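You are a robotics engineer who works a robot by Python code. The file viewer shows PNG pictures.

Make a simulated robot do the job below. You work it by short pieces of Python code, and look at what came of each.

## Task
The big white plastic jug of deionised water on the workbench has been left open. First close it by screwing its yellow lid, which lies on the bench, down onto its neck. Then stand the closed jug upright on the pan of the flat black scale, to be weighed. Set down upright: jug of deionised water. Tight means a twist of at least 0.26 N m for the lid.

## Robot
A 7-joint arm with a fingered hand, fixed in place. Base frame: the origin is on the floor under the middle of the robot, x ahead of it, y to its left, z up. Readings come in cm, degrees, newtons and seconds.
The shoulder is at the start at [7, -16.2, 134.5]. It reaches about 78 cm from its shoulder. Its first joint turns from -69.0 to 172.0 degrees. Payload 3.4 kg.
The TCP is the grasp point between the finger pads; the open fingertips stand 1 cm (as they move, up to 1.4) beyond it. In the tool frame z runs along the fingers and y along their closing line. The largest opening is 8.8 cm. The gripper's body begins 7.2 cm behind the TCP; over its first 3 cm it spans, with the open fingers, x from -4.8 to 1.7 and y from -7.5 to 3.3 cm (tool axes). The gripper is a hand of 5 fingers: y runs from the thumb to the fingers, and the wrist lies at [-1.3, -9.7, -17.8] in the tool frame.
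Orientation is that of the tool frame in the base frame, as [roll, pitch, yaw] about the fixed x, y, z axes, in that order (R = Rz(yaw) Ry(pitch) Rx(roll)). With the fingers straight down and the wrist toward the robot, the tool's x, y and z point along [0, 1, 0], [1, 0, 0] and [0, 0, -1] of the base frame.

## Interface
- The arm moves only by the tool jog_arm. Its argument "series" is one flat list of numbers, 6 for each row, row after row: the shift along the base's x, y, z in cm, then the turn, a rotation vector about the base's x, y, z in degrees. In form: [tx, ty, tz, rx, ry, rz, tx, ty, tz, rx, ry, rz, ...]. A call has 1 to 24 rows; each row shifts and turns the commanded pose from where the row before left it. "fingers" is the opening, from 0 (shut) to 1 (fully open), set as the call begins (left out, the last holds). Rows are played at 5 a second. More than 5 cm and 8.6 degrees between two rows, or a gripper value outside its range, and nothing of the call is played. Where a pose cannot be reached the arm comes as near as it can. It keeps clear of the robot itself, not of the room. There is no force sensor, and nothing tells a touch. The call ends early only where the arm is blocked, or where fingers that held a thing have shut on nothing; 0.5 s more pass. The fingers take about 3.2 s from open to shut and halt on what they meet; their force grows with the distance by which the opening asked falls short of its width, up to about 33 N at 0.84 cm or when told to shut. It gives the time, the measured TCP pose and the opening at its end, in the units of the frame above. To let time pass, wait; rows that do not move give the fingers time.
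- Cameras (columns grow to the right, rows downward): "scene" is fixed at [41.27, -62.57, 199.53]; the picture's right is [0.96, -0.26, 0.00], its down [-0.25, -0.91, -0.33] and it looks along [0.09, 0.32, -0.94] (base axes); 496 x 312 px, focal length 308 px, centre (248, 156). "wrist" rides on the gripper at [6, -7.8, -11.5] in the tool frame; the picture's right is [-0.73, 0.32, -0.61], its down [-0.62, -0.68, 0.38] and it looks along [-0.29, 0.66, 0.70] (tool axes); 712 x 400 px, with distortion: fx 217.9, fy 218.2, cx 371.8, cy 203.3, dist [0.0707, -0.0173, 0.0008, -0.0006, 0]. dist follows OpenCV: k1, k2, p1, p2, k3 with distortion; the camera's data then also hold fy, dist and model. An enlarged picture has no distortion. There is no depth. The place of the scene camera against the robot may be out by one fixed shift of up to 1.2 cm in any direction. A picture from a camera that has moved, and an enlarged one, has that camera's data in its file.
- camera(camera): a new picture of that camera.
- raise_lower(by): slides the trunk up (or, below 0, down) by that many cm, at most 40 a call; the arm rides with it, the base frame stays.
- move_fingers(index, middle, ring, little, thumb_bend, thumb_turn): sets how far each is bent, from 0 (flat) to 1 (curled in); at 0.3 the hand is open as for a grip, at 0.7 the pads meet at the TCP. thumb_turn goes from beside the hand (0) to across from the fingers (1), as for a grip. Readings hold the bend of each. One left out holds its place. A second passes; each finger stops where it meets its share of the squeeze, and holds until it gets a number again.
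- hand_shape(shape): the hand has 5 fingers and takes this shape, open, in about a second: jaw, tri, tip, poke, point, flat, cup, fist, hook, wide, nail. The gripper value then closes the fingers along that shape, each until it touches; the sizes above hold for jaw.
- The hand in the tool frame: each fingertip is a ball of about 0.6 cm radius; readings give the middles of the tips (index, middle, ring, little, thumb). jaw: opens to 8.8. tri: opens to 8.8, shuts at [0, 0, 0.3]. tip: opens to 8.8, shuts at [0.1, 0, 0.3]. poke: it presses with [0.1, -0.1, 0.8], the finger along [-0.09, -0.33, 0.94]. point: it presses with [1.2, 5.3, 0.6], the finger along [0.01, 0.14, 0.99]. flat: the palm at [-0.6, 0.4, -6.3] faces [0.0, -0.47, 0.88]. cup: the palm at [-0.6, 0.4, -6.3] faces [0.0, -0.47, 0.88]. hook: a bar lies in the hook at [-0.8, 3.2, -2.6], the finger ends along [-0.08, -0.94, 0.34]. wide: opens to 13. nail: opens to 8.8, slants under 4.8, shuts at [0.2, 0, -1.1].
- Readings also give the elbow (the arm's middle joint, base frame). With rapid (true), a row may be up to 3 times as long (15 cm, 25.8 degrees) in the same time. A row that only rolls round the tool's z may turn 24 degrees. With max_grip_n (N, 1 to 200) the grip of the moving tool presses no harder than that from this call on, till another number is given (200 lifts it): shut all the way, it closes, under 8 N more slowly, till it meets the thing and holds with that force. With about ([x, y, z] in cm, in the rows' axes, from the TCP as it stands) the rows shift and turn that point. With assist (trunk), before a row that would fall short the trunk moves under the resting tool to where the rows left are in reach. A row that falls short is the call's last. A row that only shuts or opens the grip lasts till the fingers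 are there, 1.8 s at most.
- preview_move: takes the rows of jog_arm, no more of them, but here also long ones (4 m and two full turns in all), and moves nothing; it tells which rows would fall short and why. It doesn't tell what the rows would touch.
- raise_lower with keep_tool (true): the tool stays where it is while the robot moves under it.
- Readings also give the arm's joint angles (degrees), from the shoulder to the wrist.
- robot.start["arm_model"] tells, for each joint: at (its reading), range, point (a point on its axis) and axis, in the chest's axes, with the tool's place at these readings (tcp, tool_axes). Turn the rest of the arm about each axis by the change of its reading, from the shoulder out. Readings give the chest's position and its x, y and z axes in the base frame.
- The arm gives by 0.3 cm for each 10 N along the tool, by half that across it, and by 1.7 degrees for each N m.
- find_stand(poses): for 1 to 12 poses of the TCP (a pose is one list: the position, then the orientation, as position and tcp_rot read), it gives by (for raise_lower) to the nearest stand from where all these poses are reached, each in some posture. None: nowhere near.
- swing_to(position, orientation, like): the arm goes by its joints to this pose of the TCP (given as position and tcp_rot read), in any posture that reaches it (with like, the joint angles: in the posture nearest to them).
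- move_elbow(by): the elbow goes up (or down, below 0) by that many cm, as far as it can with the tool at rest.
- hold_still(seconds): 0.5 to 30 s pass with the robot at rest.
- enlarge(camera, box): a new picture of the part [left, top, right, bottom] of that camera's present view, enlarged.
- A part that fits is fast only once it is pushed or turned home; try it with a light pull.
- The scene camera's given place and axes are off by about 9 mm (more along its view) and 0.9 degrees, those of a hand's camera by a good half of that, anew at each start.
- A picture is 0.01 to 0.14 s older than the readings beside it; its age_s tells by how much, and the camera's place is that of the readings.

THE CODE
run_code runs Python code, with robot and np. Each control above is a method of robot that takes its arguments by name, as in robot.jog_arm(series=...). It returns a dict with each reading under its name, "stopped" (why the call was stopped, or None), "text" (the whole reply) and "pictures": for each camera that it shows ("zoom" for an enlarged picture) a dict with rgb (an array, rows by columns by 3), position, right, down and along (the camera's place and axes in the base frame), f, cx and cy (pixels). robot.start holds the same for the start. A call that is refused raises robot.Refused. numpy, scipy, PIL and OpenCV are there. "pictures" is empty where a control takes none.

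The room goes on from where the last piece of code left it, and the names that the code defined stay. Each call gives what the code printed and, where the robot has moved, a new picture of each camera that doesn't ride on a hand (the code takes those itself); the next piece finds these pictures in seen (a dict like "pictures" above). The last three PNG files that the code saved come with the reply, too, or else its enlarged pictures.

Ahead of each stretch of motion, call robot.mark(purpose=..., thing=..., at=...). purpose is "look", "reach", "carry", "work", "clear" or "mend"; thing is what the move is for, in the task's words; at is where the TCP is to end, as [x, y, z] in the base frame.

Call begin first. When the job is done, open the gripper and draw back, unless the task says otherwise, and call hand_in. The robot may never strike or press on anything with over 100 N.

Request:
begin()

```text
The code runs in /workdir/runs/start0.
t: 0.0
position: [39.52, -2.94, 134.33]
tcp_rot: [-180.0, -0.1, 90.1]
gripper_width: 8.76
shape: jaw
bend: [0.3, 0.3, 0.3, 0.3, 0.3, 0.97]
fingertips: [[0.49, 4.85, 0.22], [-0.82, 4.98, 0.33], [-2.27, 5.0, -0.02], [-3.59, 4.81, -1.59], [-0.01, -4.96, 0.11]]
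joint angles: [137.3, 31.7, -100.5, 126.0, 94.3, -80.8, 93.1]
elbow: [25.93, -29.9, 154.59]
trunk travel left (down, up): [-83.1, 10.9]
chest position: [0.06, -0.21, 134.29]
chest axes: [[1.0, 0.0004, -0.0005], [-0.0004, 1.0, 0.0013], [0.0005, -0.0013, 1.0]]
at 0 s; pictures: scene
```

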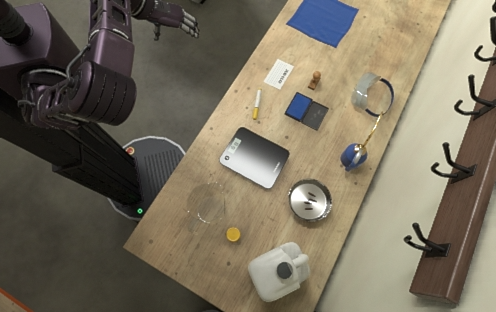

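```python
print(robot.start.keys())
for k,v in robot.start.items():
    if k!='pictures': print(k, v)
p=robot.start['pictures']['scene']
print({k:v for k,v in p.items() if k!='rgb'})
from PIL import Image
r=robot.enlarge(camera='scene', box=[170,110,380,312])
Image.fromarray(r['pictures']['zoom']['rgb']).save('a.png')
print({k:v for k,v in r['pictures']['zoom'].items() if k!='rgb'})
r=robot.enlarge(camera='scene', box=[215,215,325,312])
Image.fromarray(r['pictures']['zoom']['rgb']).save('b.png')
r=robot.camera(camera='wrist')
Image.fromarray(r['pictures']['wrist']['rgb']).save('c.png')
print({k:v for k,v in r['pictures']['wrist'].items() if k!='rgb'})
```

```text
dict_keys(['stopped', 'text', 't', 'position', 'tcp_rot', 'gripper_width', 'shape', 'bend', 'fingertips', 'joint angles', 'elbow', 'trunk travel left (down, up)', 'chest position', 'chest axes', 'pictures', 'arm_model'])
stopped None
text t: 0.0
position: [39.52, -2.94, 134.33]
tcp_rot: [-180.0, -0.1, 90.1]
gripper_width: 8.76
shape: jaw
bend: [0.3, 0.3, 0.3, 0.3, 0.3, 0.97]
fingertips: [[0.49, 4.85, 0.22], [-0.82, 4.98, 0.33], [-2.27, 5.0, -0.02], [-3.59, 4.81, -1.59], [-0.01, -4.96, 0.11]]
joint angles: [137.3, 31.7, -100.5, 126.0, 94.3, -80.8, 93.1]
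elbow: [25.93, -29.9, 154.59]
trunk travel left (down, up): [-83.1, 10.9]
chest position: [0.06, -0.21, 134.29]
chest axes: [[1.0, 0.0004, -0.0005], [-0.0004, 1.0, 0.0013], [0.0005, -0.0013, 1.0]]
t 0.0
position [39.52, -2.94, 134.33]
tcp_rot [-180.0, -0.1, 90.1]
gripper_width 8.76
shape jaw
bend [0.3, 0.3, 0.3, 0.3, 0.3, 0.97]
fingertips [[0.49, 4.85, 0.22], [-0.82, 4.98, 0.33], [-2.27, 5.0, -0.02], [-3.59, 4.81, -1.59], [-0.01, -4.96, 0.11]]
joint angles [137.3, 31.7, -100.5, 126.0, 94.3, -80.8, 93.1]
elbow [25.93, -29.9, 154.59]
trunk travel left (down, up) [-83.1, 10.9]
chest position [0.06, -0.21, 134.29]
chest axes [[1.0, 0.0004, -0.0005], [-0.0004, 1.0, 0.0013], [0.0005, -0.0013, 1.0]]
arm_model {'at': [137.3, 31.71, -100.47, 126.02, 94.25, -80.79, 93.12], 'range': [[-66.0, 170.0], [-23.0, 147.0], [-147.0, 147.0], [2.0, 144.0], [-164.0, 164.0], [-81.0, 81.0], [-172.0, 172.0]], 'point': [[6.93, -9.34, 0.02], [6.93, -15.99, 0.02], [12.28, -20.85, 5.83], [26.13, -29.82, 20.1], [28.71, -21.39, 20.62], [29.63, -3.9, 17.76], [32.94, -3.9, 13.36]], 'axis': [[0.0, -1.0, 0.0013], [0.7352, -0.0009, -0.6778], [0.5767, -0.5248, 0.6262], [-0.6582, 0.1555, 0.7366], [0.0522, 0.9855, -0.1614], [0.7978, 0.056, 0.6003], [0.6013, -0.0004, -0.799]], 'slides': [False, False, False, False, False, False, False], 'tcp': [39.31, -2.65, -0.03], 'tool_axes': [[-0.0011, 1.0, -0.0013], [1.0, 0.0011, -0.0006], [-0.0006, -0.0013, -1.0]]}
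{'position': array([ 41.27, -62.57, 199.53]), 'right': array([ 0.9647, -0.2634,  0.    ]), 'down': array([-0.2486, -0.9104, -0.3308]), 'along': array([ 0.0872,  0.3191, -0.9437]), 'f': 308.1, 'cx': 248.0, 'cy': 156.0, 'age_s': 0.109}
{'position': array([ 41.27, -62.57, 199.53]), 'right': array([ 0.9647, -0.2634,  0.    ]), 'down': array([-0.2486, -0.9104, -0.3308]), 'along': array([ 0.0872,  0.3191, -0.9437]), 'f': 475.9, 'cx': 206.3, 'cy': 71.0, 'age_s': 0.109}
{'position': array([ 31.67,   2.87, 145.82]), 'right': array([ 0.3238, -0.7267,  0.6059]), 'down': array([-0.6812, -0.6234, -0.3837]), 'along': array([ 0.6566, -0.2884, -0.697 ]), 'f': 217.9, 'cx': 371.8, 'cy': 203.3, 'fy': 218.2, 'dist': array([ 0.0707, -0.0173,  0.0008, -0.0006,  0.    ]), 'model': 'radial', 'age_s': 0.108}
at 0 s; pictures: a.png, b.png, c.png
```

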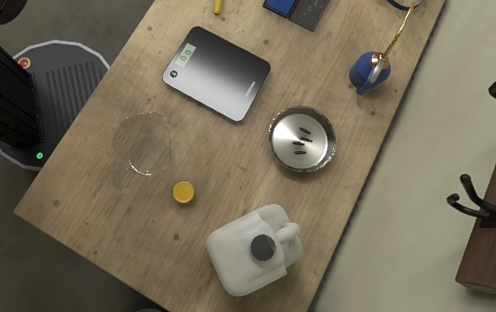

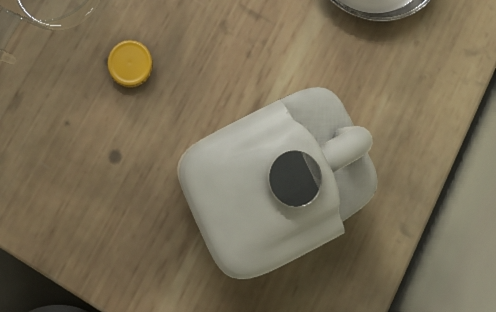

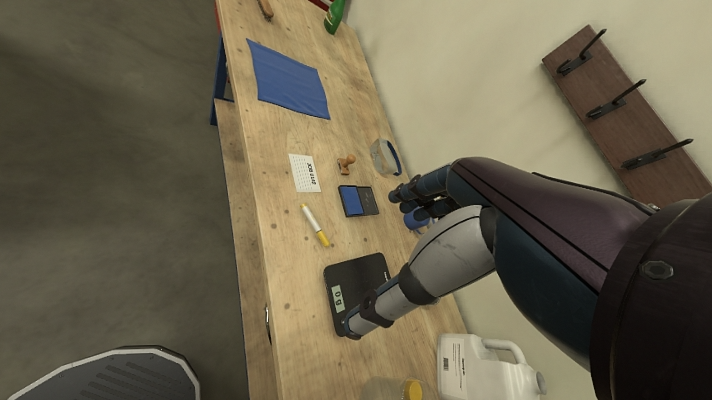

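```python
import cv2
def sv(p,name,s=2):
    im=Image.fromarray(p['rgb']); im=im.resize((int(im.width*s),int(im.height*s)),Image.LANCZOS); im.save(name)
def zoom(cam,box,name=None,s=2):
    p=robot.enlarge(camera=cam,box=box)['pictures']['zoom']
    if name: sv(p,name,s)
    print(name,p['rgb'].shape,{k:v for k,v in p.items() if k!='rgb'})
    return p
W0=r['pictures']['wrist']
z1=zoom('wrist',[350,300,570,400],'a.png')
z2=zoom('scene',[240,235,325,310],'b.png')
z3=zoom('wrist',[290,220,440,360],'c.png')
```

```text
a.png (398, 712, 3) {'position': array([ 31.67,   2.87, 145.82]), 'right': array([ 0.3238, -0.7267,  0.6059]), 'down': array([-0.6812, -0.6234, -0.3837]), 'along': array([ 0.6566, -0.2884, -0.697 ]), 'f': 737.7, 'cx': 72.5, 'cy': -274.6, 'age_s': 0.108}
b.png (312, 496, 3) {'position': array([ 41.27, -62.57, 199.53]), 'right': array([ 0.9647, -0.2634,  0.    ]), 'down': array([-0.2486, -0.9104, -0.3308]), 'along': array([ 0.0872,  0.3191, -0.9437]), 'f': 1281.9, 'cx': 104.5, 'cy': -328.6, 'age_s': 0.109}
c.png (398, 712, 3) {'position': array([ 31.67,   2.87, 145.82]), 'right': array([ 0.3238, -0.7267,  0.6059]), 'down': array([-0.6812, -0.6234, -0.3837]), 'along': array([ 0.6566, -0.2884, -0.697 ]), 'f': 641.0, 'cx': 375.3, 'cy': -48.5, 'age_s': 0.108}
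at 0 s; pictures: a.png, b.png, c.png
```

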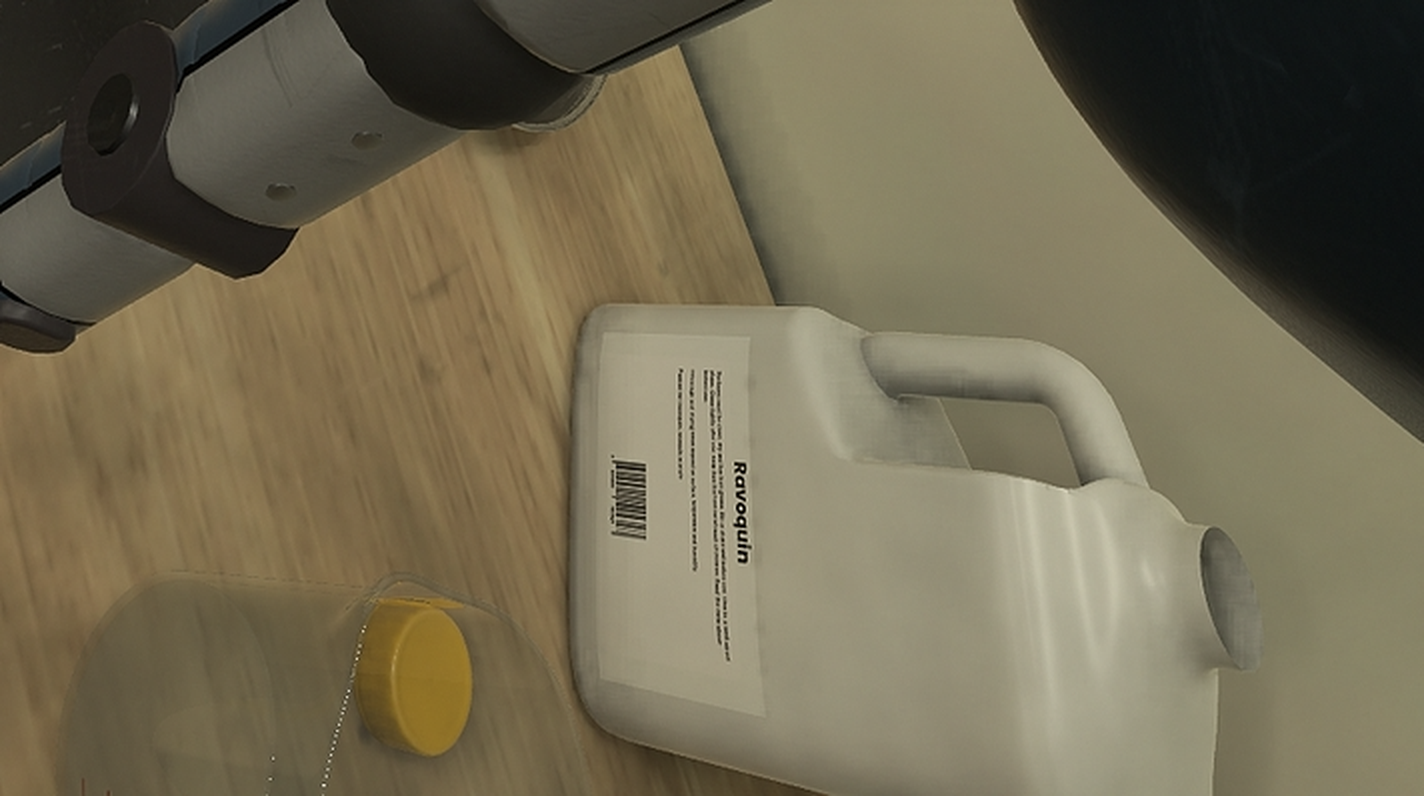

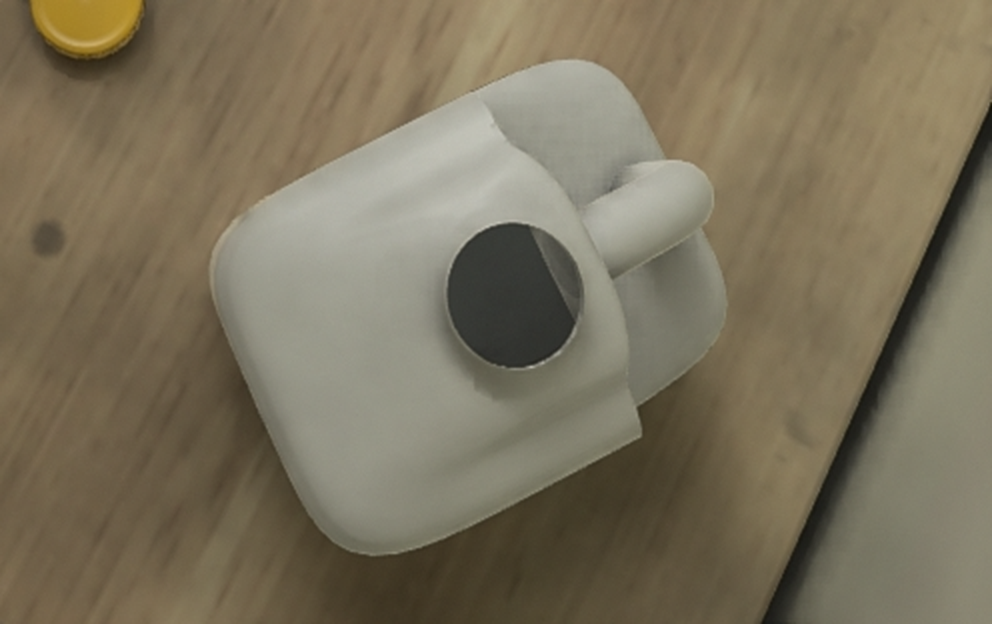

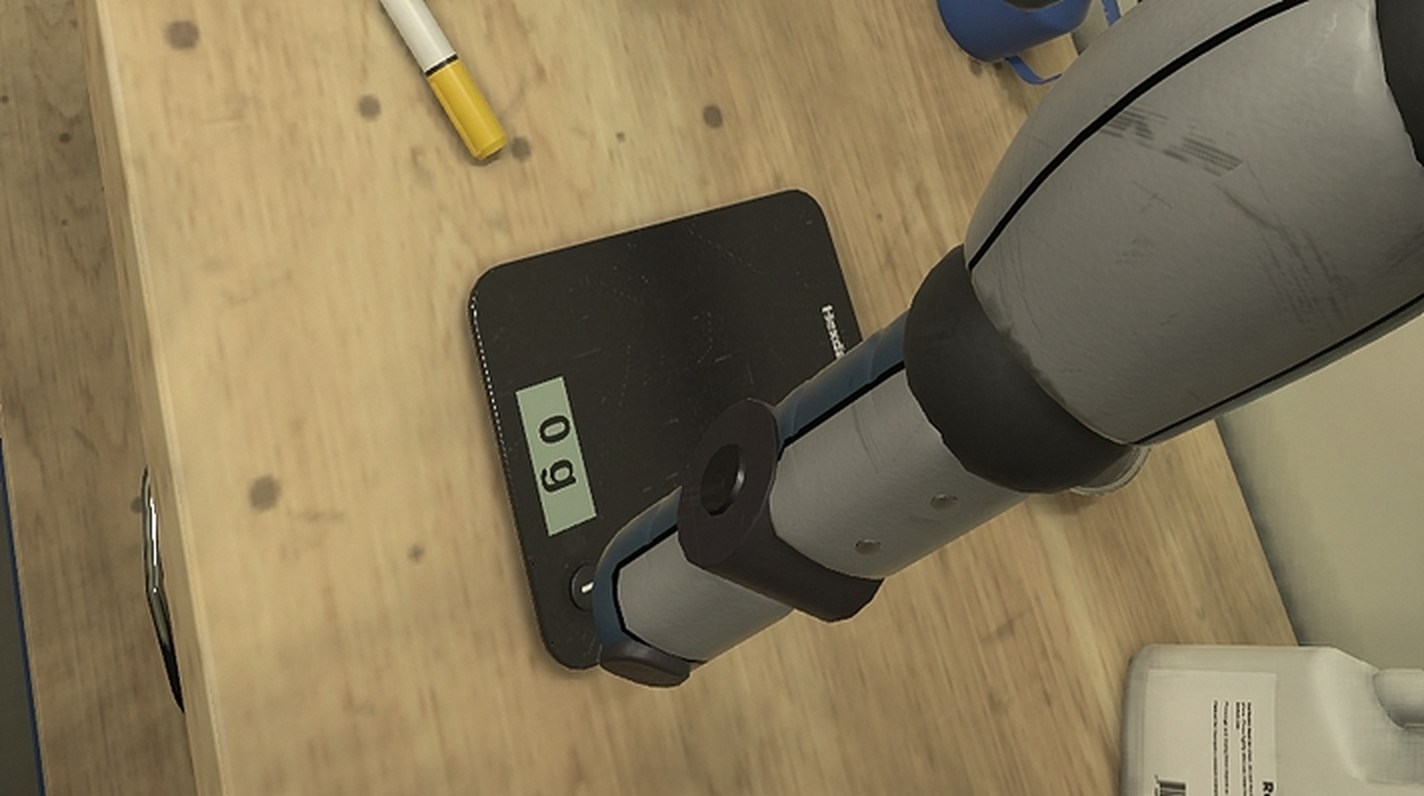

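```python
z4=zoom('scene',[175,175,260,250],'a.png')
z5=zoom('scene',[205,85,325,195],'b.png')
z6=zoom('wrist',[260,130,420,260],'c.png')
```

```text
a.png (312, 496, 3) {'position': array([ 41.27, -62.57, 199.53]), 'right': array([ 0.9647, -0.2634,  0.    ]), 'down': array([-0.2486, -0.9104, -0.3308]), 'along': array([ 0.0872,  0.3191, -0.9437]), 'f': 1281.9, 'cx': 374.9, 'cy': -79.0, 'age_s': 0.109}
b.png (312, 496, 3) {'position': array([ 41.27, -62.57, 199.53]), 'right': array([ 0.9647, -0.2634,  0.    ]), 'down': array([-0.2486, -0.9104, -0.3308]), 'along': array([ 0.0872,  0.3191, -0.9437]), 'f': 874.0, 'cx': 199.8, 'cy': 201.4, 'age_s': 0.109}
c.png (398, 712, 3) {'position': array([ 31.67,   2.87, 145.82]), 'right': array([ 0.3238, -0.7267,  0.6059]), 'down': array([-0.6812, -0.6234, -0.3837]), 'along': array([ 0.6566, -0.2884, -0.697 ]), 'f': 672.9, 'cx': 451.3, 'cy': 224.1, 'age_s': 0.108}
at 0 s; pictures: a.png, b.png, c.png
```

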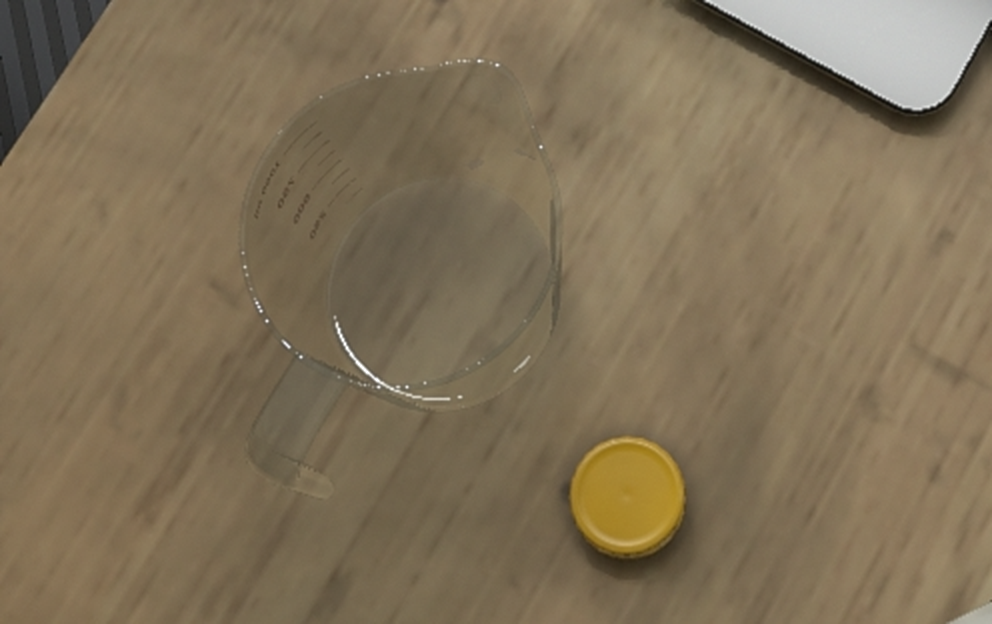

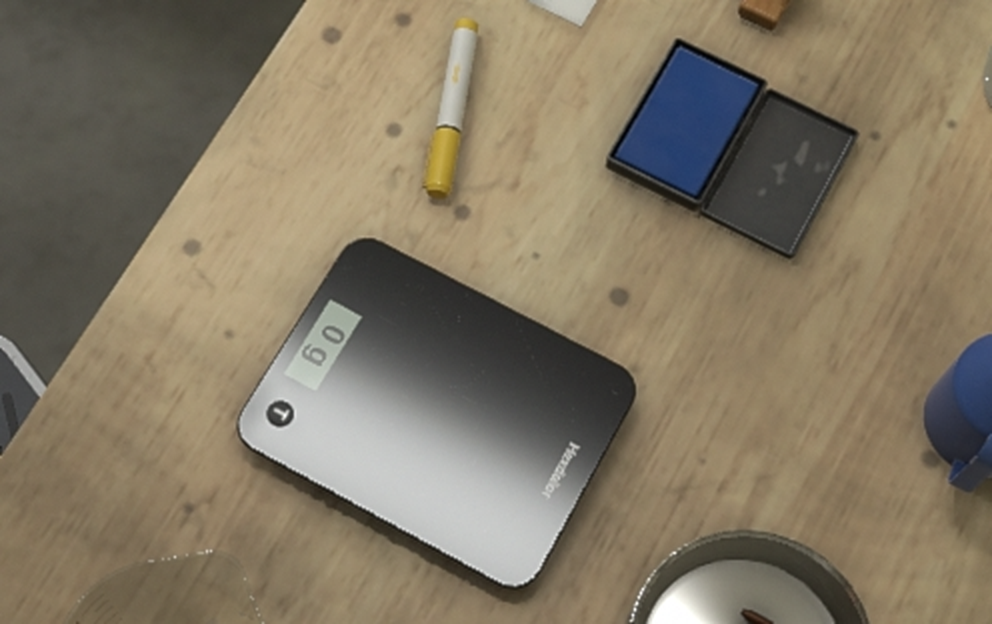

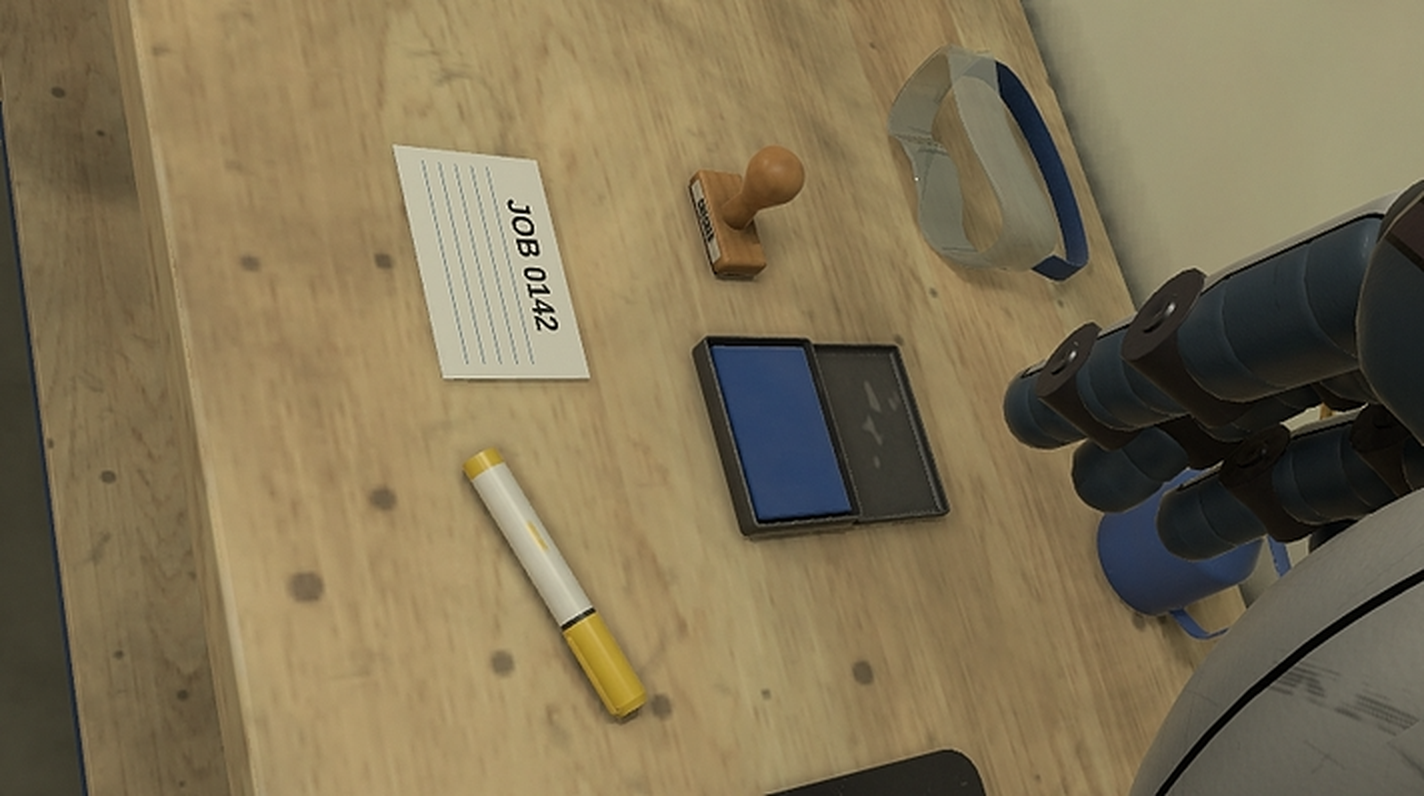

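```python
np.set_printoptions(precision=2,suppress=True)
def ray(p,u,v,s=2):
    u/=s;v/=s
    if 'dist' in p:
        K=np.array([[p['f'],0,p['cx']],[0,p['fy'],p['cy']],[0,0,1]])
        x,y=cv2.undistortPoints(np.array([[[u,v]]],float),K,np.array(p['dist']))[0,0]
    else:
        x=(u-p['cx'])/p['f'];y=(v-p['cy'])/p['f']
    d=x*np.array(p['right'])+y*np.array(p['down'])+np.array(p['along'])
    return np.array(p['position']),d/np.linalg.norm(d)
def tri(*rays):
    A=np.zeros((3,3));b=np.zeros(3)
    for o,d in rays:
        M=np.eye(3)-np.outer(d,d);A+=M;b+=M@o
    x=np.linalg.solve(A,b)
    return x,np.array([np.linalg.norm(np.cross(x-o,d)) for o,d in rays])
def onz(p,u,v,z,s=2):
    o,d=ray(p,u,v,s);return o+d*(z-o[2])/d[2]
def proj(p,X,s=2):
    X=np.atleast_2d(X)-np.array(p['position'])
    c=np.stack([X@p['right'],X@p['down'],X@p['along']],1)
    if 'dist' in p:
        K=np.array([[p['f'],0,p['cx']],[0,p['fy'],p['cy']],[0,0,1]])
        return cv2.projectPoints(c,np.zeros(3),np.zeros(3),K,np.array(p['dist']))[0][:,0]*s
    return np.stack([c[:,0]/c[:,2]*p['f']+p['cx'],c[:,1]/c[:,2]*p['f']+p['cy']],1)*s
M={'k1':((z5,331,35),(z6,306,586)),'k2':((z5,403,19),(z6,383,498)),'k3':((z5,394,130),(z6,502,662)),'k4':((z5,462,213),(z6,660,706)),
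'k5':((z5,535,256),(z6,766,694)),'k6':((z5,619,296),(z6,863,672)),'k7':((z5,192,247),(z3,264,493)),'k8':((z5,229,334),(z3,416,552)),
'k9':((z5,875,135),(z6,899,341)),'k10':((z5,951,124),(z6,934,293)),
'd1':((z5,331,299),(z3,515,389)),'d2':((z5,362,316),(z3,563,376)),'d3':((z5,315,391),(z3,596,518)),'d4':((z5,284,374),(z3,550,536)),
'lid':((z4,627,496),(z1,437,680)),'neck':((z2,514,296),(z1,1231,598))}
for k,(a,b) in M.items(): print(k,*tri(ray(*a),ray(*b)))
```

```text
k1 [54.15  1.04 93.48] [0.62 0.62]
k2 [59.2   0.93 93.47] [0.52 0.52]
k3 [56.51 -7.   92.94] [0.63 0.63]
k4 [ 59.35 -14.08  92.56] [0.62 0.62]
k5 [ 63.16 -18.42  92.54] [0.59 0.59]
k6 [ 67.66 -22.66  92.48] [0.53 0.53]
k7 [ 41.47 -11.79  92.52] [0.85 0.85]
k8 [ 42.42 -18.45  92.28] [0.86 0.86]
k9 [ 87.89 -16.07  92.64] [0.25 0.25]
k10 [ 93.21 -16.65  92.65] [0.24 0.24]
d1 [ 49.29 -18.52  94.11] [0.75 0.75]
d2 [ 50.89 -20.24  94.18] [0.71 0.71]
d3 [ 46.72 -24.43  93.99] [0.75 0.75]
d4 [ 45.12 -22.78  93.99] [0.79 0.79]
lid [ 39.74 -52.23  94.02] [0.79 0.79]
neck [ 50.37 -66.37 116.75] [0.61 0.61]
at 0 s; pictures: none, as the robot has not moved
```

```python
z7=zoom('scene',[135,0,215,52],'a.png')
z8=zoom('wrist',[310,160,470,360],'b.png')
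z9=zoom('scene',[255,0,415,100],'c.png')
tp=np.array(robot.start['position'])
from scipy.spatial.transform import Rotation as Rot
def Rm(rpy): return Rot.from_euler('xyz',rpy,degrees=True).as_matrix()
R0=Rm(robot.start['tcp_rot'])
tips=tp+np.array(robot.start['fingertips'])@R0.T
print(proj(z7,tips)); print(proj(z8,tips))
```

```text
a.png (312, 496, 3) {'position': array([ 41.27, -62.57, 199.53]), 'right': array([ 0.96, -0.26,  0.  ]), 'down': array([-0.25, -0.91, -0.33]), 'along': array([ 0.09,  0.32, -0.94]), 'f': 1848.9, 'cx': 686.0, 'cy': 936.0, 'age_s': 0.109}
b.png (398, 712, 3) {'position': array([ 31.67,   2.87, 145.82]), 'right': array([ 0.32, -0.73,  0.61]), 'down': array([-0.68, -0.62, -0.38]), 'along': array([ 0.66, -0.29, -0.7 ]), 'f': 445.0, 'cx': 319.6, 'cy': 87.9, 'age_s': 0.108}
c.png (312, 496, 3) {'position': array([ 41.27, -62.57, 199.53]), 'right': array([ 0.96, -0.26,  0.  ]), 'down': array([-0.25, -0.91, -0.33]), 'along': array([ 0.09,  0.32, -0.94]), 'f': 955.2, 'cx': -21.7, 'cy': 483.6, 'age_s': 0.109}
[[786.85 329.41]
 [806.28 378.37]
 [819.35 419.06]
 [813.71 418.07]
 [347.92 440.46]]
[[682.49 134.  ]
 [725.62 172.09]
 [785.06 207.96]
 [883.71 226.89]
 [497.49 642.46]]
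at 0 s; pictures: a.png, b.png, c.png
```

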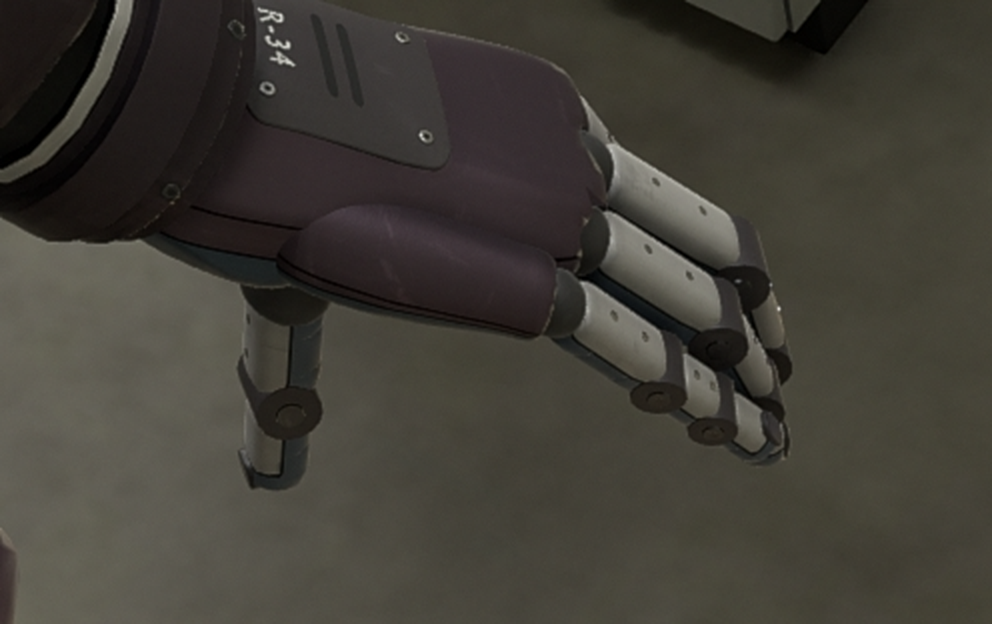

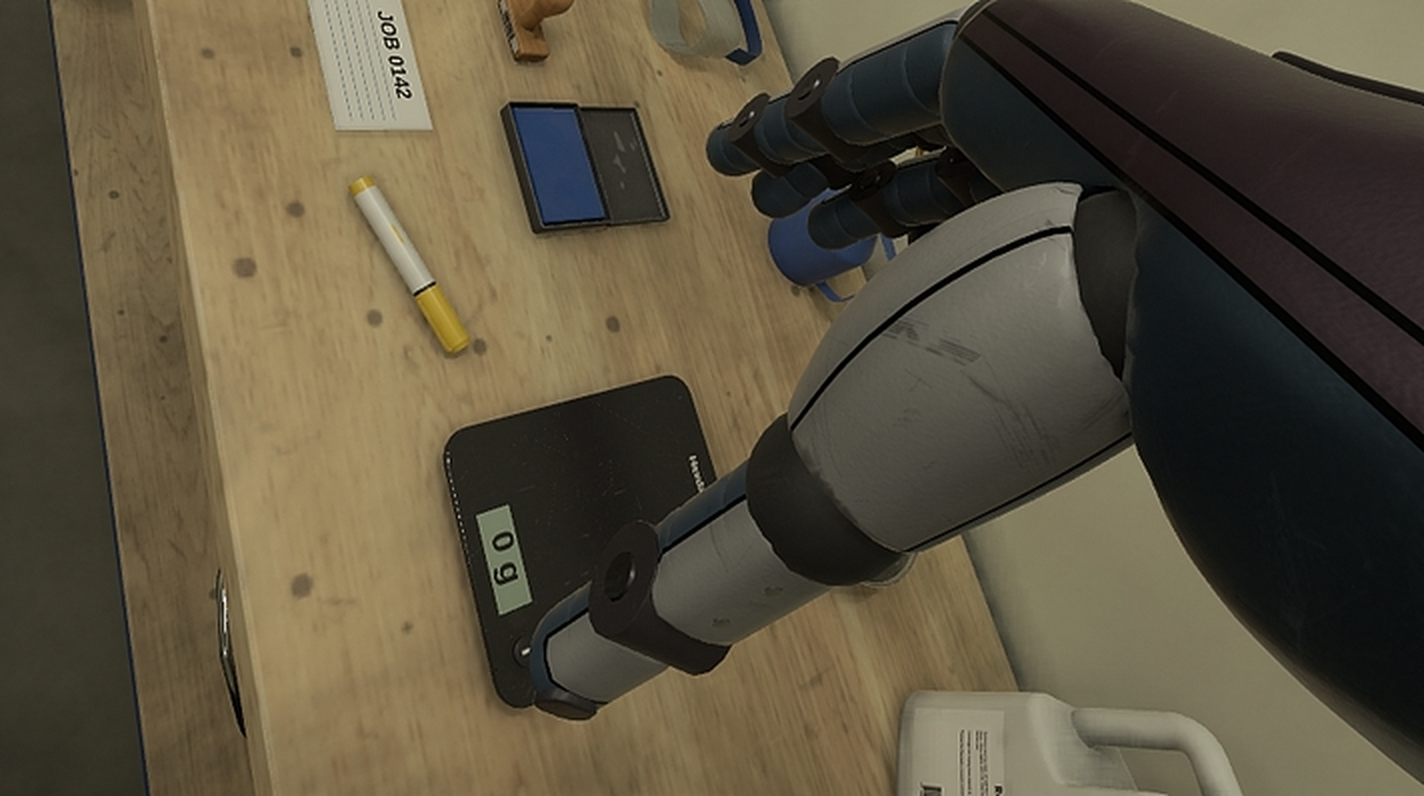

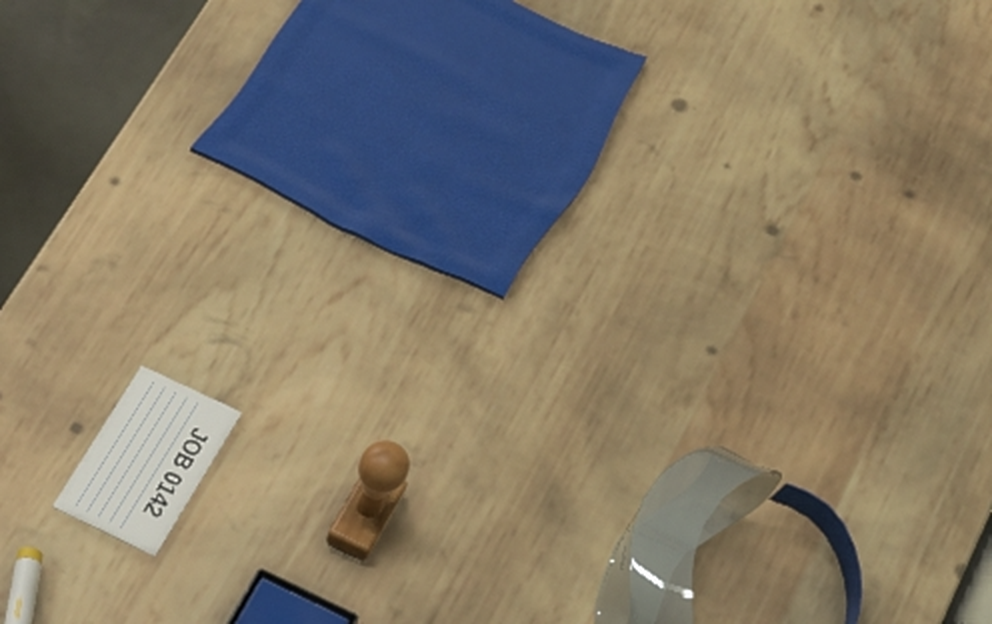

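```python
from scipy.optimize import least_squares
am=robot.start['arm_model']
Q0=np.array(am['at']);PT=np.array(am['point']);AX=np.array(am['axis']);AX/=np.linalg.norm(AX,axis=1)[:,None];RG=np.array(am['range'])
TA=np.array(am['tool_axes']).T;TC=np.array(am['tcp'])
def rod(a,t):
    K=np.array([[0,-a[2],a[1]],[a[2],0,-a[0]],[-a[1],a[0],0]]);return np.eye(3)+np.sin(t)*K+(1-np.cos(t))*K@K
def fk(q,h=134.29,full=False):
    R=np.eye(3);t=np.array([0.06,-0.21,h]);pts=[];axs=[]
    for i in range(7):
        pts.append(R@PT[i]+t);axs.append(R@AX[i])
        Ri=rod(AX[i],np.radians(q[i]-Q0[i]))
        t=t+R@(PT[i]-Ri@PT[i]);R=R@Ri
    if full: return R@TC+t,R@TA,np.array(pts),np.array(axs)
    return R@TC+t,R@TA
for e in [2,5,10,15,20,30,40,60]:
    q=Q0.copy();q[3]=e
    p,R,pts,_=fk(q,full=True);print(e,np.linalg.norm(pts[5]-pts[1]))
print(fk(np.zeros(7),full=True))
zt=92.3
print('glass base',onz(z4,443,293,zt),'rim',[onz(z4,u,v,zt+15) for u,v in [(243,240),(400,388),(560,240),(490,62),(250,450),(500,350)]])
print('spout',tri(ray(z4,492,62),ray(z1,395,573)))
print('jug',[onz(z2,u,v,z) for u,v,z in [(212,265,zt+1),(360,555,112),(640,435,112),(475,95,112),(580,60,103),(725,310,103),(712,185,111),(600,240,114)]])
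print('scale',[onz(z5,u,v,94) for u,v in [(358,228),(645,380),(527,597),(228,435),(280,413)]])
S0=robot.start['pictures']['scene']
print('table',[onz(S0,u,v,zt,1) for u,v in [(124,247),(287,0),(220,312),(314,312),(450,0)]])
print('pan',onz(S0,310,200,zt+3,1),onz(S0,332,200,zt+3,1),'oil',onz(S0,353,157,zt+5,1))
```

```text
2 57.09855187658327
5 57.20240221971299
10 57.28895226058997
15 57.267207424259425
20 57.137209968010694
30 56.55367784095944
40 55.54289307485197
60 52.27432990268601
(array([  4.06, -15.02,  57.28]), array([[ 0. ,  0.8, -0.6],
       [ 1. , -0. , -0. ],
       [-0. , -0.6, -0.8]]), array([[  6.99,  -9.55, 134.31],
       [  6.98, -16.2 , 134.32],
       [  6.99, -16.2 , 125.05],
       [  9.84, -16.23, 103.42],
       [  7.  , -16.24,  95.06],
       [  7.01, -16.25,  77.32],
       [  7.02, -16.26,  71.81]]), array([[ 0., -1.,  0.],
       [-1., -0., -0.],
       [ 0., -0., -1.],
       [-0., -1.,  0.],
       [ 0., -0., -1.],
       [-0., -1.,  0.],
       [ 0., -0., -1.]]))
glass base [ 33.57 -42.18  92.3 ] rim [array([ 28.1 , -41.27, 107.3 ]), array([ 32.42, -47.91, 107.3 ]), array([ 39.16, -44.29, 107.3 ]), array([ 38.24, -37.17, 107.3 ]), array([ 26.85, -48.62, 107.3 ]), array([ 36.15, -47.55, 107.3 ])]
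spout (array([ 39.28, -36.74, 106.37]), array([1.01, 1.01]))
jug [array([ 41.16, -63.44,  93.3 ]), array([ 43.38, -72.66, 112.  ]), array([ 52.85, -71.69, 112.  ]), array([ 50.89, -60.5 , 112.  ]), array([ 55.92, -60.12, 103.  ]), array([ 58.22, -69.56, 103.  ]), array([ 57.66, -65.23, 111.  ]), array([ 53.16, -65.77, 114.  ])]
scale [array([ 51.6 , -14.31,  94.  ]), array([ 66.64, -29.54,  94.  ]), array([ 55.25, -41.18,  94.  ]), array([ 39.93, -26.11,  94.  ]), array([ 43.47, -25.54,  94.  ])]
table [array([  2.71, -46.49,  92.3 ]), array([87.57, 40.59, 92.3 ]), array([ 29.08, -73.95,  92.3 ]), array([ 57.48, -81.7 ,  92.3 ]), array([158.08,  21.34,  92.3 ])]
pan [ 67.13 -48.26  95.3 ] [ 74.37 -50.24  95.3 ] oil [ 86.19 -38.07  97.3 ]
at 0 s; pictures: none, as the robot has not moved
```

```python
LOG=[]
def show(r):
    LOG.append({k:v for k,v in r.items() if k!='pictures'})
    print(r['text'])
VIEWS=[]
def grab(rd,boxes):
    """wrist pictures at the present pose (reading rd)"""
    v={'p':np.array(rd['position']),'R':Rm(rd['tcp_rot']),'full':robot.camera(camera='wrist')['pictures']['wrist'],'z':[robot.enlarge(camera='wrist',box=b)['pictures']['zoom'] for b in boxes],'rd':rd}
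    VIEWS.append(v);return v
v0=grab(robot.start,[[x,y,x+178,y+100] for x in (220,380) for y in (0,75,150,225,300)])
# scene tiles, for a map of the bench
ST=[robot.enlarge(camera='scene',box=[x,y,x+99,y+62])['pictures']['zoom'] for x in range(120,400,70) for y in range(0,251,50)]
robot.mark(purpose='reach',thing='yellow lid',at=[40,-52.2,93.5])
rd=robot.hand_shape(shape='tri');show(rd)
z10=zoom('scene',[135,0,215,52],'a.png')
z11=zoom('wrist',[310,160,470,360],'b.png')
```

```text
t: 0.9
position: [39.52, -2.97, 134.31]
tcp_rot: [-180.0, -0.1, 90.1]
gripper_width: 8.65
shape: tri
bend: [0.31, 0.3, 0.92, 0.93, 0.3, 0.97]
fingertips: [[0.68, 4.9, 0.2], [-0.73, 5.05, 0.35], [-2.14, -0.68, -4.37], [-3.14, -0.72, -4.66], [-0.01, -4.96, 0.11]]
joint angles: [137.3, 31.8, -100.5, 126.1, 94.2, -80.8, 93.1]
elbow: [25.93, -29.9, 154.59]
trunk travel left (down, up): [-83.1, 10.9]
chest position: [0.05, -0.2, 134.29]
chest axes: [[1.0, -0.0001, -0.0005], [0.0001, 1.0, 0.0013], [0.0005, -0.0013, 1.0]]
a.png (312, 496, 3) {'position': array([ 41.27, -62.57, 199.53]), 'right': array([ 0.96, -0.26,  0.  ]), 'down': array([-0.25, -0.91, -0.33]), 'along': array([ 0.09,  0.32, -0.94]), 'f': 1848.9, 'cx': 686.0, 'cy': 936.0, 'age_s': 0.11}
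b.png (398, 712, 3) {'position': array([ 31.67,   2.83, 145.81]), 'right': array([ 0.32, -0.73,  0.6 ]), 'down': array([-0.68, -0.62, -0.38]), 'along': array([ 0.66, -0.29, -0.7 ]), 'f': 445.0, 'cx': 319.6, 'cy': 87.9, 'age_s': 0.109}
at 1 s; pictures: scene, a.png, b.png
```

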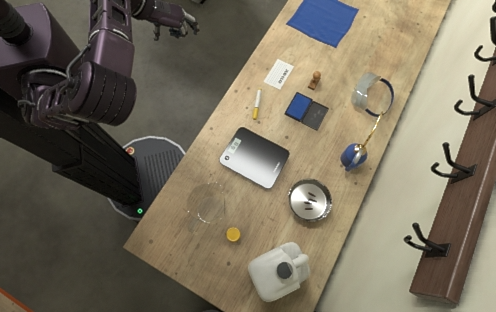

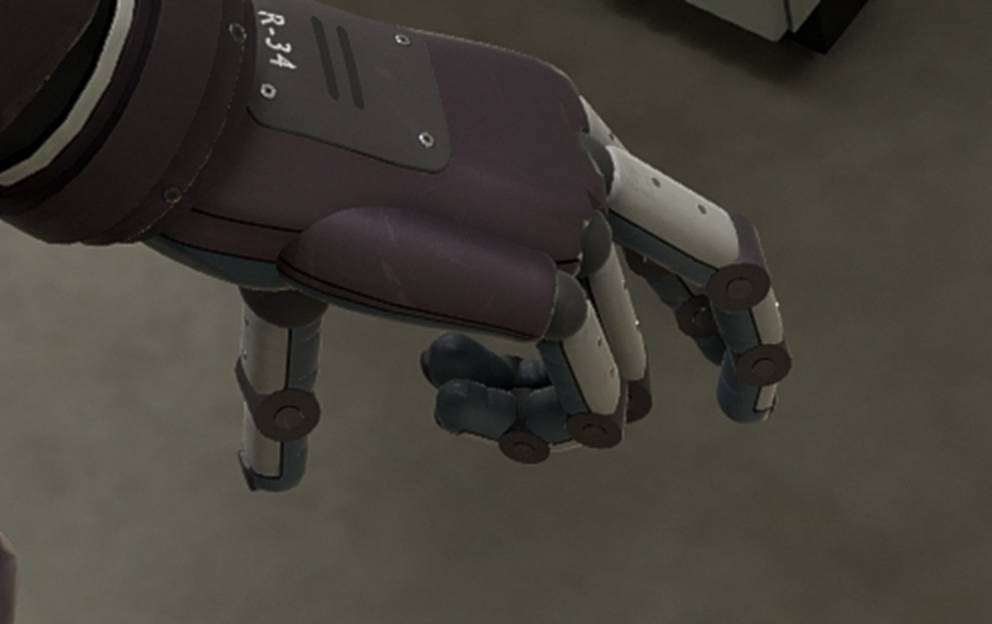

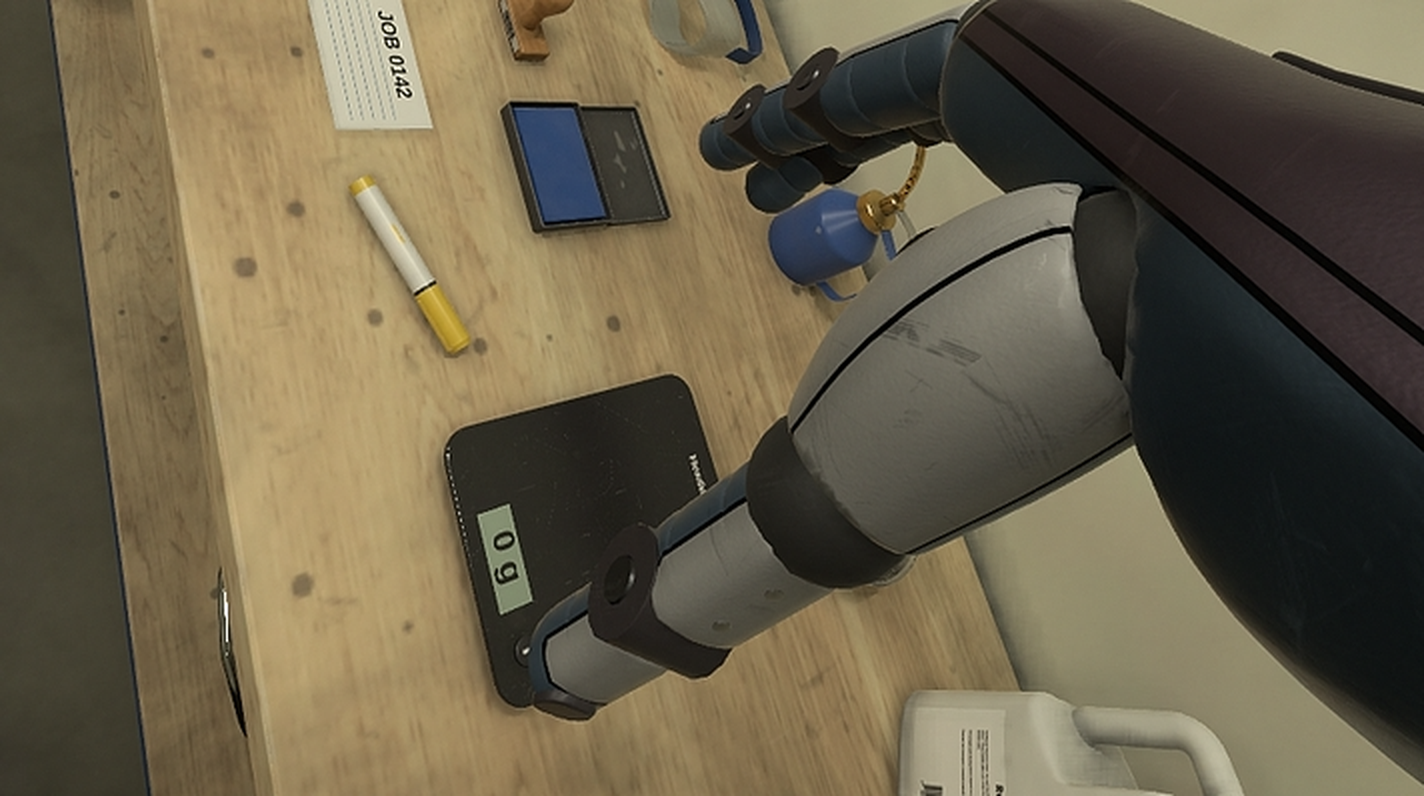

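```python
def Rg(psi,phi=35,beta=0):
    # fingers down, closing line at azimuth psi, rolled little-finger side down by phi, thumb side lowered by beta
    B=np.array([[0,1,0],[1,0,0],[0,0,-1.]]).T
    return Rot.from_euler('z',psi,degrees=True).as_matrix()@Rot.from_euler('y',-beta,degrees=True).as_matrix()@Rot.from_euler('x',phi,degrees=True).as_matrix()@B
WR=np.array([-1.3,-9.7,-17.8])
print(Rg(0)@WR,Rg(0,35,8)@WR)
def rpy(R): return list(Rot.from_matrix(R).as_euler('xyz',degrees=True))
CMD=[np.array(robot.start['position']),Rm(robot.start['tcp_rot'])]
def rows_of(poses,start=None):
    p,R=start or CMD;out=[]
    for P,Q in poses:
        out+=list(np.array(P)-p)+list(Rot.from_matrix(Q@R.T).as_rotvec(degrees=True));p,R=np.array(P),Q
    return [float(x) for x in out]
N=np.array([51,-66.8,117.]);L=np.array([40.3,-52.5,93.8])
for psi in range(-150,-45,10):
    print(psi,[round(np.linalg.norm(N+Rg(psi,ph,b)@WR-[7,-16.2,128.3]),1) for ph,b in[(35,0),(40,0),(40,6)]])
print(np.linalg.norm(L+Rg(-10)@WR-[7,-16.2,128.3]))
poses=[([40,-35,120],Rg(-6,22)),(L+[0,0,16],Rg(-10)),(L,Rg(-10)),(L+[0,0,22],Rg(-15)),(N+[0,0,4],Rg(-60)),(N,Rg(-60)),(N,Rg(-100)),(N,Rg(-138))]
print(robot.preview_move(series=rows_of(poses))['text'])
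print(robot.find_stand(poses=[list(map(float,p))+rpy(R) for p,R in poses])['text'])
```

```text
[ -9.7  -11.27  13.84] [-11.53 -11.27  12.35]
-150 [np.float64(59.1), np.float64(58.0), np.float64(58.4)]
-140 [np.float64(56.9), np.float64(55.7), np.float64(55.9)]
-130 [np.float64(55.0), np.float64(53.8), np.float64(53.8)]
-120 [np.float64(53.6), np.float64(52.4), np.float64(52.1)]
-110 [np.float64(52.6), np.float64(51.6), np.float64(51.0)]
-100 [np.float64(52.3), np.float64(51.3), np.float64(50.5)]
-90 [np.float64(52.4), np.float64(51.7), np.float64(50.7)]
-80 [np.float64(53.2), np.float64(52.7), np.float64(51.5)]
-70 [np.float64(54.5), np.float64(54.2), np.float64(52.9)]
-60 [np.float64(56.2), np.float64(56.1), np.float64(54.8)]
-50 [np.float64(58.3), np.float64(58.5), np.float64(57.2)]
54.69947807579576
would fall short: row 3 (row 3: joint 5 at its end (1 is at the shoulder); short by 13.7 cm and 0.0 degrees; another posture of the arm reaches the last pose; with assist the robot looks for a place from which the rows are in reach)
fingertips at the last pose, as now bent (base frame): [[47.7, -70.5, 117.3], [46.9, -69.8, 116.4], [48.6, -63.1, 119.4], [47.9, -62.4, 119.1], [54.6, -63.4, 117.0]]
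by: None
at 1 s; pictures: scene
```

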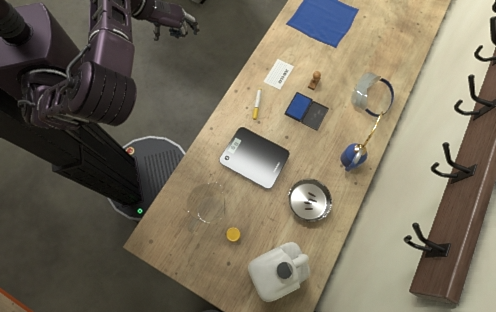

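```python
def ik(P,R,q0,h,w=1e-3,lim=False):
    def f(q):
        p,Q=fk(q,h)
        return np.r_[p-P,Rot.from_matrix(Q@R.T).as_rotvec(degrees=True)*0.3,(q-q0)*w]
    if lim: s=least_squares(f,np.clip(q0,RG[:,0]+.1,RG[:,1]-.1),bounds=(RG[:,0],RG[:,1]))
    else: s=least_squares(f,q0)
    return s.x,np.linalg.norm(s.fun[:6])
def interp(a,b,t):
    return a[0]+(b[0]-a[0])*t, Rot.from_rotvec(Rot.from_matrix(b[1]@a[1].T).as_rotvec()*t).as_matrix()@a[1]
def track(poses,q,h,start,n=6):
    a=start
    for b in poses:
        b=(np.array(b[0],float),b[1])
        for t in np.linspace(0,1,n+1)[1:]:
            q,e=ik(*interp(a,b,t),q,h)
        print(b[0],q.round(0),round(e,2),'elbow',fk(q,h,True)[2][3].round(0))
        a=b
    return q
track(poses,Q0,128.3,(CMD[0]-[0,0,6],CMD[1]))
for p,R in poses: print(p,robot.find_stand(poses=[list(map(float,p))+rpy(R)])['text'])
for psi in range(-150,-45,10): print(psi,robot.find_stand(poses=[list(map(float,N))+rpy(Rg(psi))])['text'])
```

```text
[ 40. -35. 120.] [ 131.   99. -110.  117.   95.  -70.   33.] 0.0 elbow [  6. -47. 126.]
[ 40.3 -52.5 109.8] [ 133.   97. -136.   67.  132.  -61.  -20.] 0.0 elbow [  7. -47. 126.]
[ 40.3 -52.5  93.8] [  78.   74. -143.   46.  208.  -54.  -71.] 0.0 elbow [ 17. -45. 124.]
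[ 40.3 -52.5 115.8] [ 114.   98. -106.   73.  123.  -64.   -5.] 0.0 elbow [  6. -47. 127.]
[ 51.  -66.8 121. ] [ 110.   71. -107.   30.  110.  -50.   24.] 0.0 elbow [ 19. -45. 132.]
[ 51.  -66.8 117. ] [ 103.   73. -107.   34.  114.  -45.   24.] 0.0 elbow [ 18. -45. 130.]
[ 51.  -66.8 117. ] [ 112.   75. -117.   60.   57.  -57.  109.] 0.0 elbow [ 17. -45. 131.]
[ 51.  -66.8 117. ] [ 101.   52. -117.   30.   60.  -78.  133.] 0.0 elbow [ 28. -39. 131.]
[40, -35, 120] by: 0.0
[ 40.3 -52.5 109.8] by: -10.0
[ 40.3 -52.5  93.8] by: -20.0
[ 40.3 -52.5 115.8] by: 0.0
[ 51.  -66.8 121. ] by: None
[ 51.  -66.8 117. ] by: None
[ 51.  -66.8 117. ] by: 0.0
[ 51.  -66.8 117. ] by: None
-150 by: None
-140 by: None
-130 by: None
-120 by: 0.0
-110 by: 0.0
-100 by: 0.0
-90 by: 0.0
-80 by: 0.0
-70 by: None
-60 by: None
-50 by: None
at 1 s; pictures: scene
```

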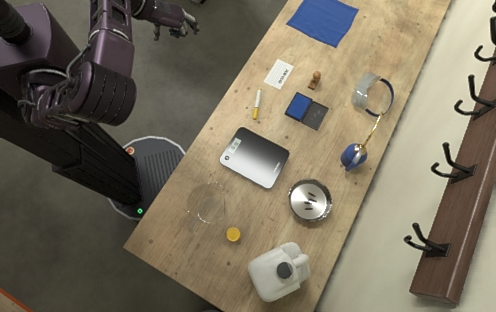

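```python
for dz in (0,6,12,16):
  for ph,b in[(35,0),(40,0),(40,6)]:
    ps=[([40,-35,120+dz],Rg(-6,22)),(L+[0,0,16+dz],Rg(-10,ph)),(L+[0,0,dz],Rg(-10,ph)),(L+[0,0,22+dz],Rg(-15,ph))]+[(N+[0,0,dz],Rg(psi,ph,b)) for psi in range(-50,-150,-5)]
    t=robot.preview_move(series=rows_of(ps))['text'].split('\n')[0]
    print(dz,ph,b,t[:700]);print()
print({i+5:psi for i,psi in enumerate(range(-50,-150,-5))})
```

```text
0 35 0 would fall short: row 3, 5 (row 3: joint 5 at its end (1 is at the shoulder); short by 13.7 cm and 0.0 degrees; no clear posture reaches the last pose from here; it does with the tool turned by [-7.0, -26.0, 12.0] degrees about the base axes; with assist the robot looks for a place from which the rows are in reach)

0 40 0 would fall short: row 2, 3, 5 (row 2: joint 3, 5 at its end (1 is at the shoulder); short by 0.6 cm and 1.0 degrees; another posture of the arm reaches the last pose; with assist the robot looks for a place from which the rows are in reach)

0 40 6 would fall short: row 2, 3 (row 2: joint 3, 5 at its end (1 is at the shoulder); short by 0.6 cm and 1.0 degrees; another posture of the arm reaches the last pose; with assist the robot looks for a place from which the rows are in reach)

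6 35 0 would fall short: row 3, 5 (row 3: joint 5 at its end (1 is at the shoulder); short by 7.8 cm and 0.0 degrees; no clear posture reaches the last pose from here; it does with the tool turned by [-7.0, -26.0, 12.0] degrees about the base axes; with assist the robot looks for a place from which the rows are in reach)

6 40 0 would fall short: row 3, 5, 24 (row 3: joint 5 at its end (1 is at the shoulder); short by 10.9 cm and 0.0 degrees; another posture of the arm reaches the last pose; with assist the robot looks for a place from which the rows are in reach)

6 40 6 would fall short: row 3, 5, 16, 17, 18, 19, 20, 21, 22, 23, 24 (row 3: joint 5 at its end (1 is at the shoulder); short by 10.9 cm and 0.0 degrees; another posture of the arm reaches the last pose; with assist the robot looks for a place from which the rows are in reach)

12 35 0 would fall short: row 3, 5, 6, 24 (row 3: joint 5 at its end (1 is at the shoulder); short by 1.7 cm and 0.0 degrees; no clear posture reaches the last pose from here; it does with the tool turned by [-7.0, -26.0, 12.0] degrees about the base axes; with assist the robot looks for a place from which the rows are in reach)

12 40 0 would fall short: row 3, 5 (row 3: joint 5 at its end (1 is at the shoulder); short by 4.9 cm and 0.0 degrees; another posture of the arm reaches the last pose; with assist the robot looks for a place from which the rows are in reach)

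12 40 6 would fall short: row 3 (row 3: joint 5 at its end (1 is at the shoulder); short by 4.9 cm and 0.0 degrees; another posture of the arm reaches the last pose; with assist the robot looks for a place from which the rows are in reach)

16 35 0 would fall short: row 1, 2, 5, 6, 23, 24 (row 1: joint 1, 6 at its end (1 is at the shoulder); short by 3.5 cm and 2.0 degrees; no clear posture reaches the last pose from here; it does with the tool turned by [-7.0, -26.0, 12.0] degrees about the base axes; with assist the robot looks for a place from which the rows are in reach)

16 40 0 would fall short: row 1, 2, 3, 5, 6 (row 1: joint 1, 6 at its end (1 is at the shoulder); short by 3.5 cm and 2.0 degrees; the last pose is in reach with the trunk moved by 5.0 cm; with assist the robot looks for a place from which the rows are in reach)

16 40 6 would fall short: row 1, 2, 3, 5 (row 1: joint 1, 6 at its end (1 is at the shoulder); short by 3.5 cm and 2.0 degrees; the last pose is in reach with the trunk moved by 5.0 cm; with assist the robot looks for a place from which the rows are in reach)

{5: -50, 6: -55, 7: -60, 8: -65, 9: -70, 10: -75, 11: -80, 12: -85, 13: -90, 14: -95, 15: -100, 16: -105, 17: -110, 18: -115, 19: -120, 20: -125, 21: -130, 22: -135, 23: -140, 24: -145}
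at 1 s; pictures: scene
```

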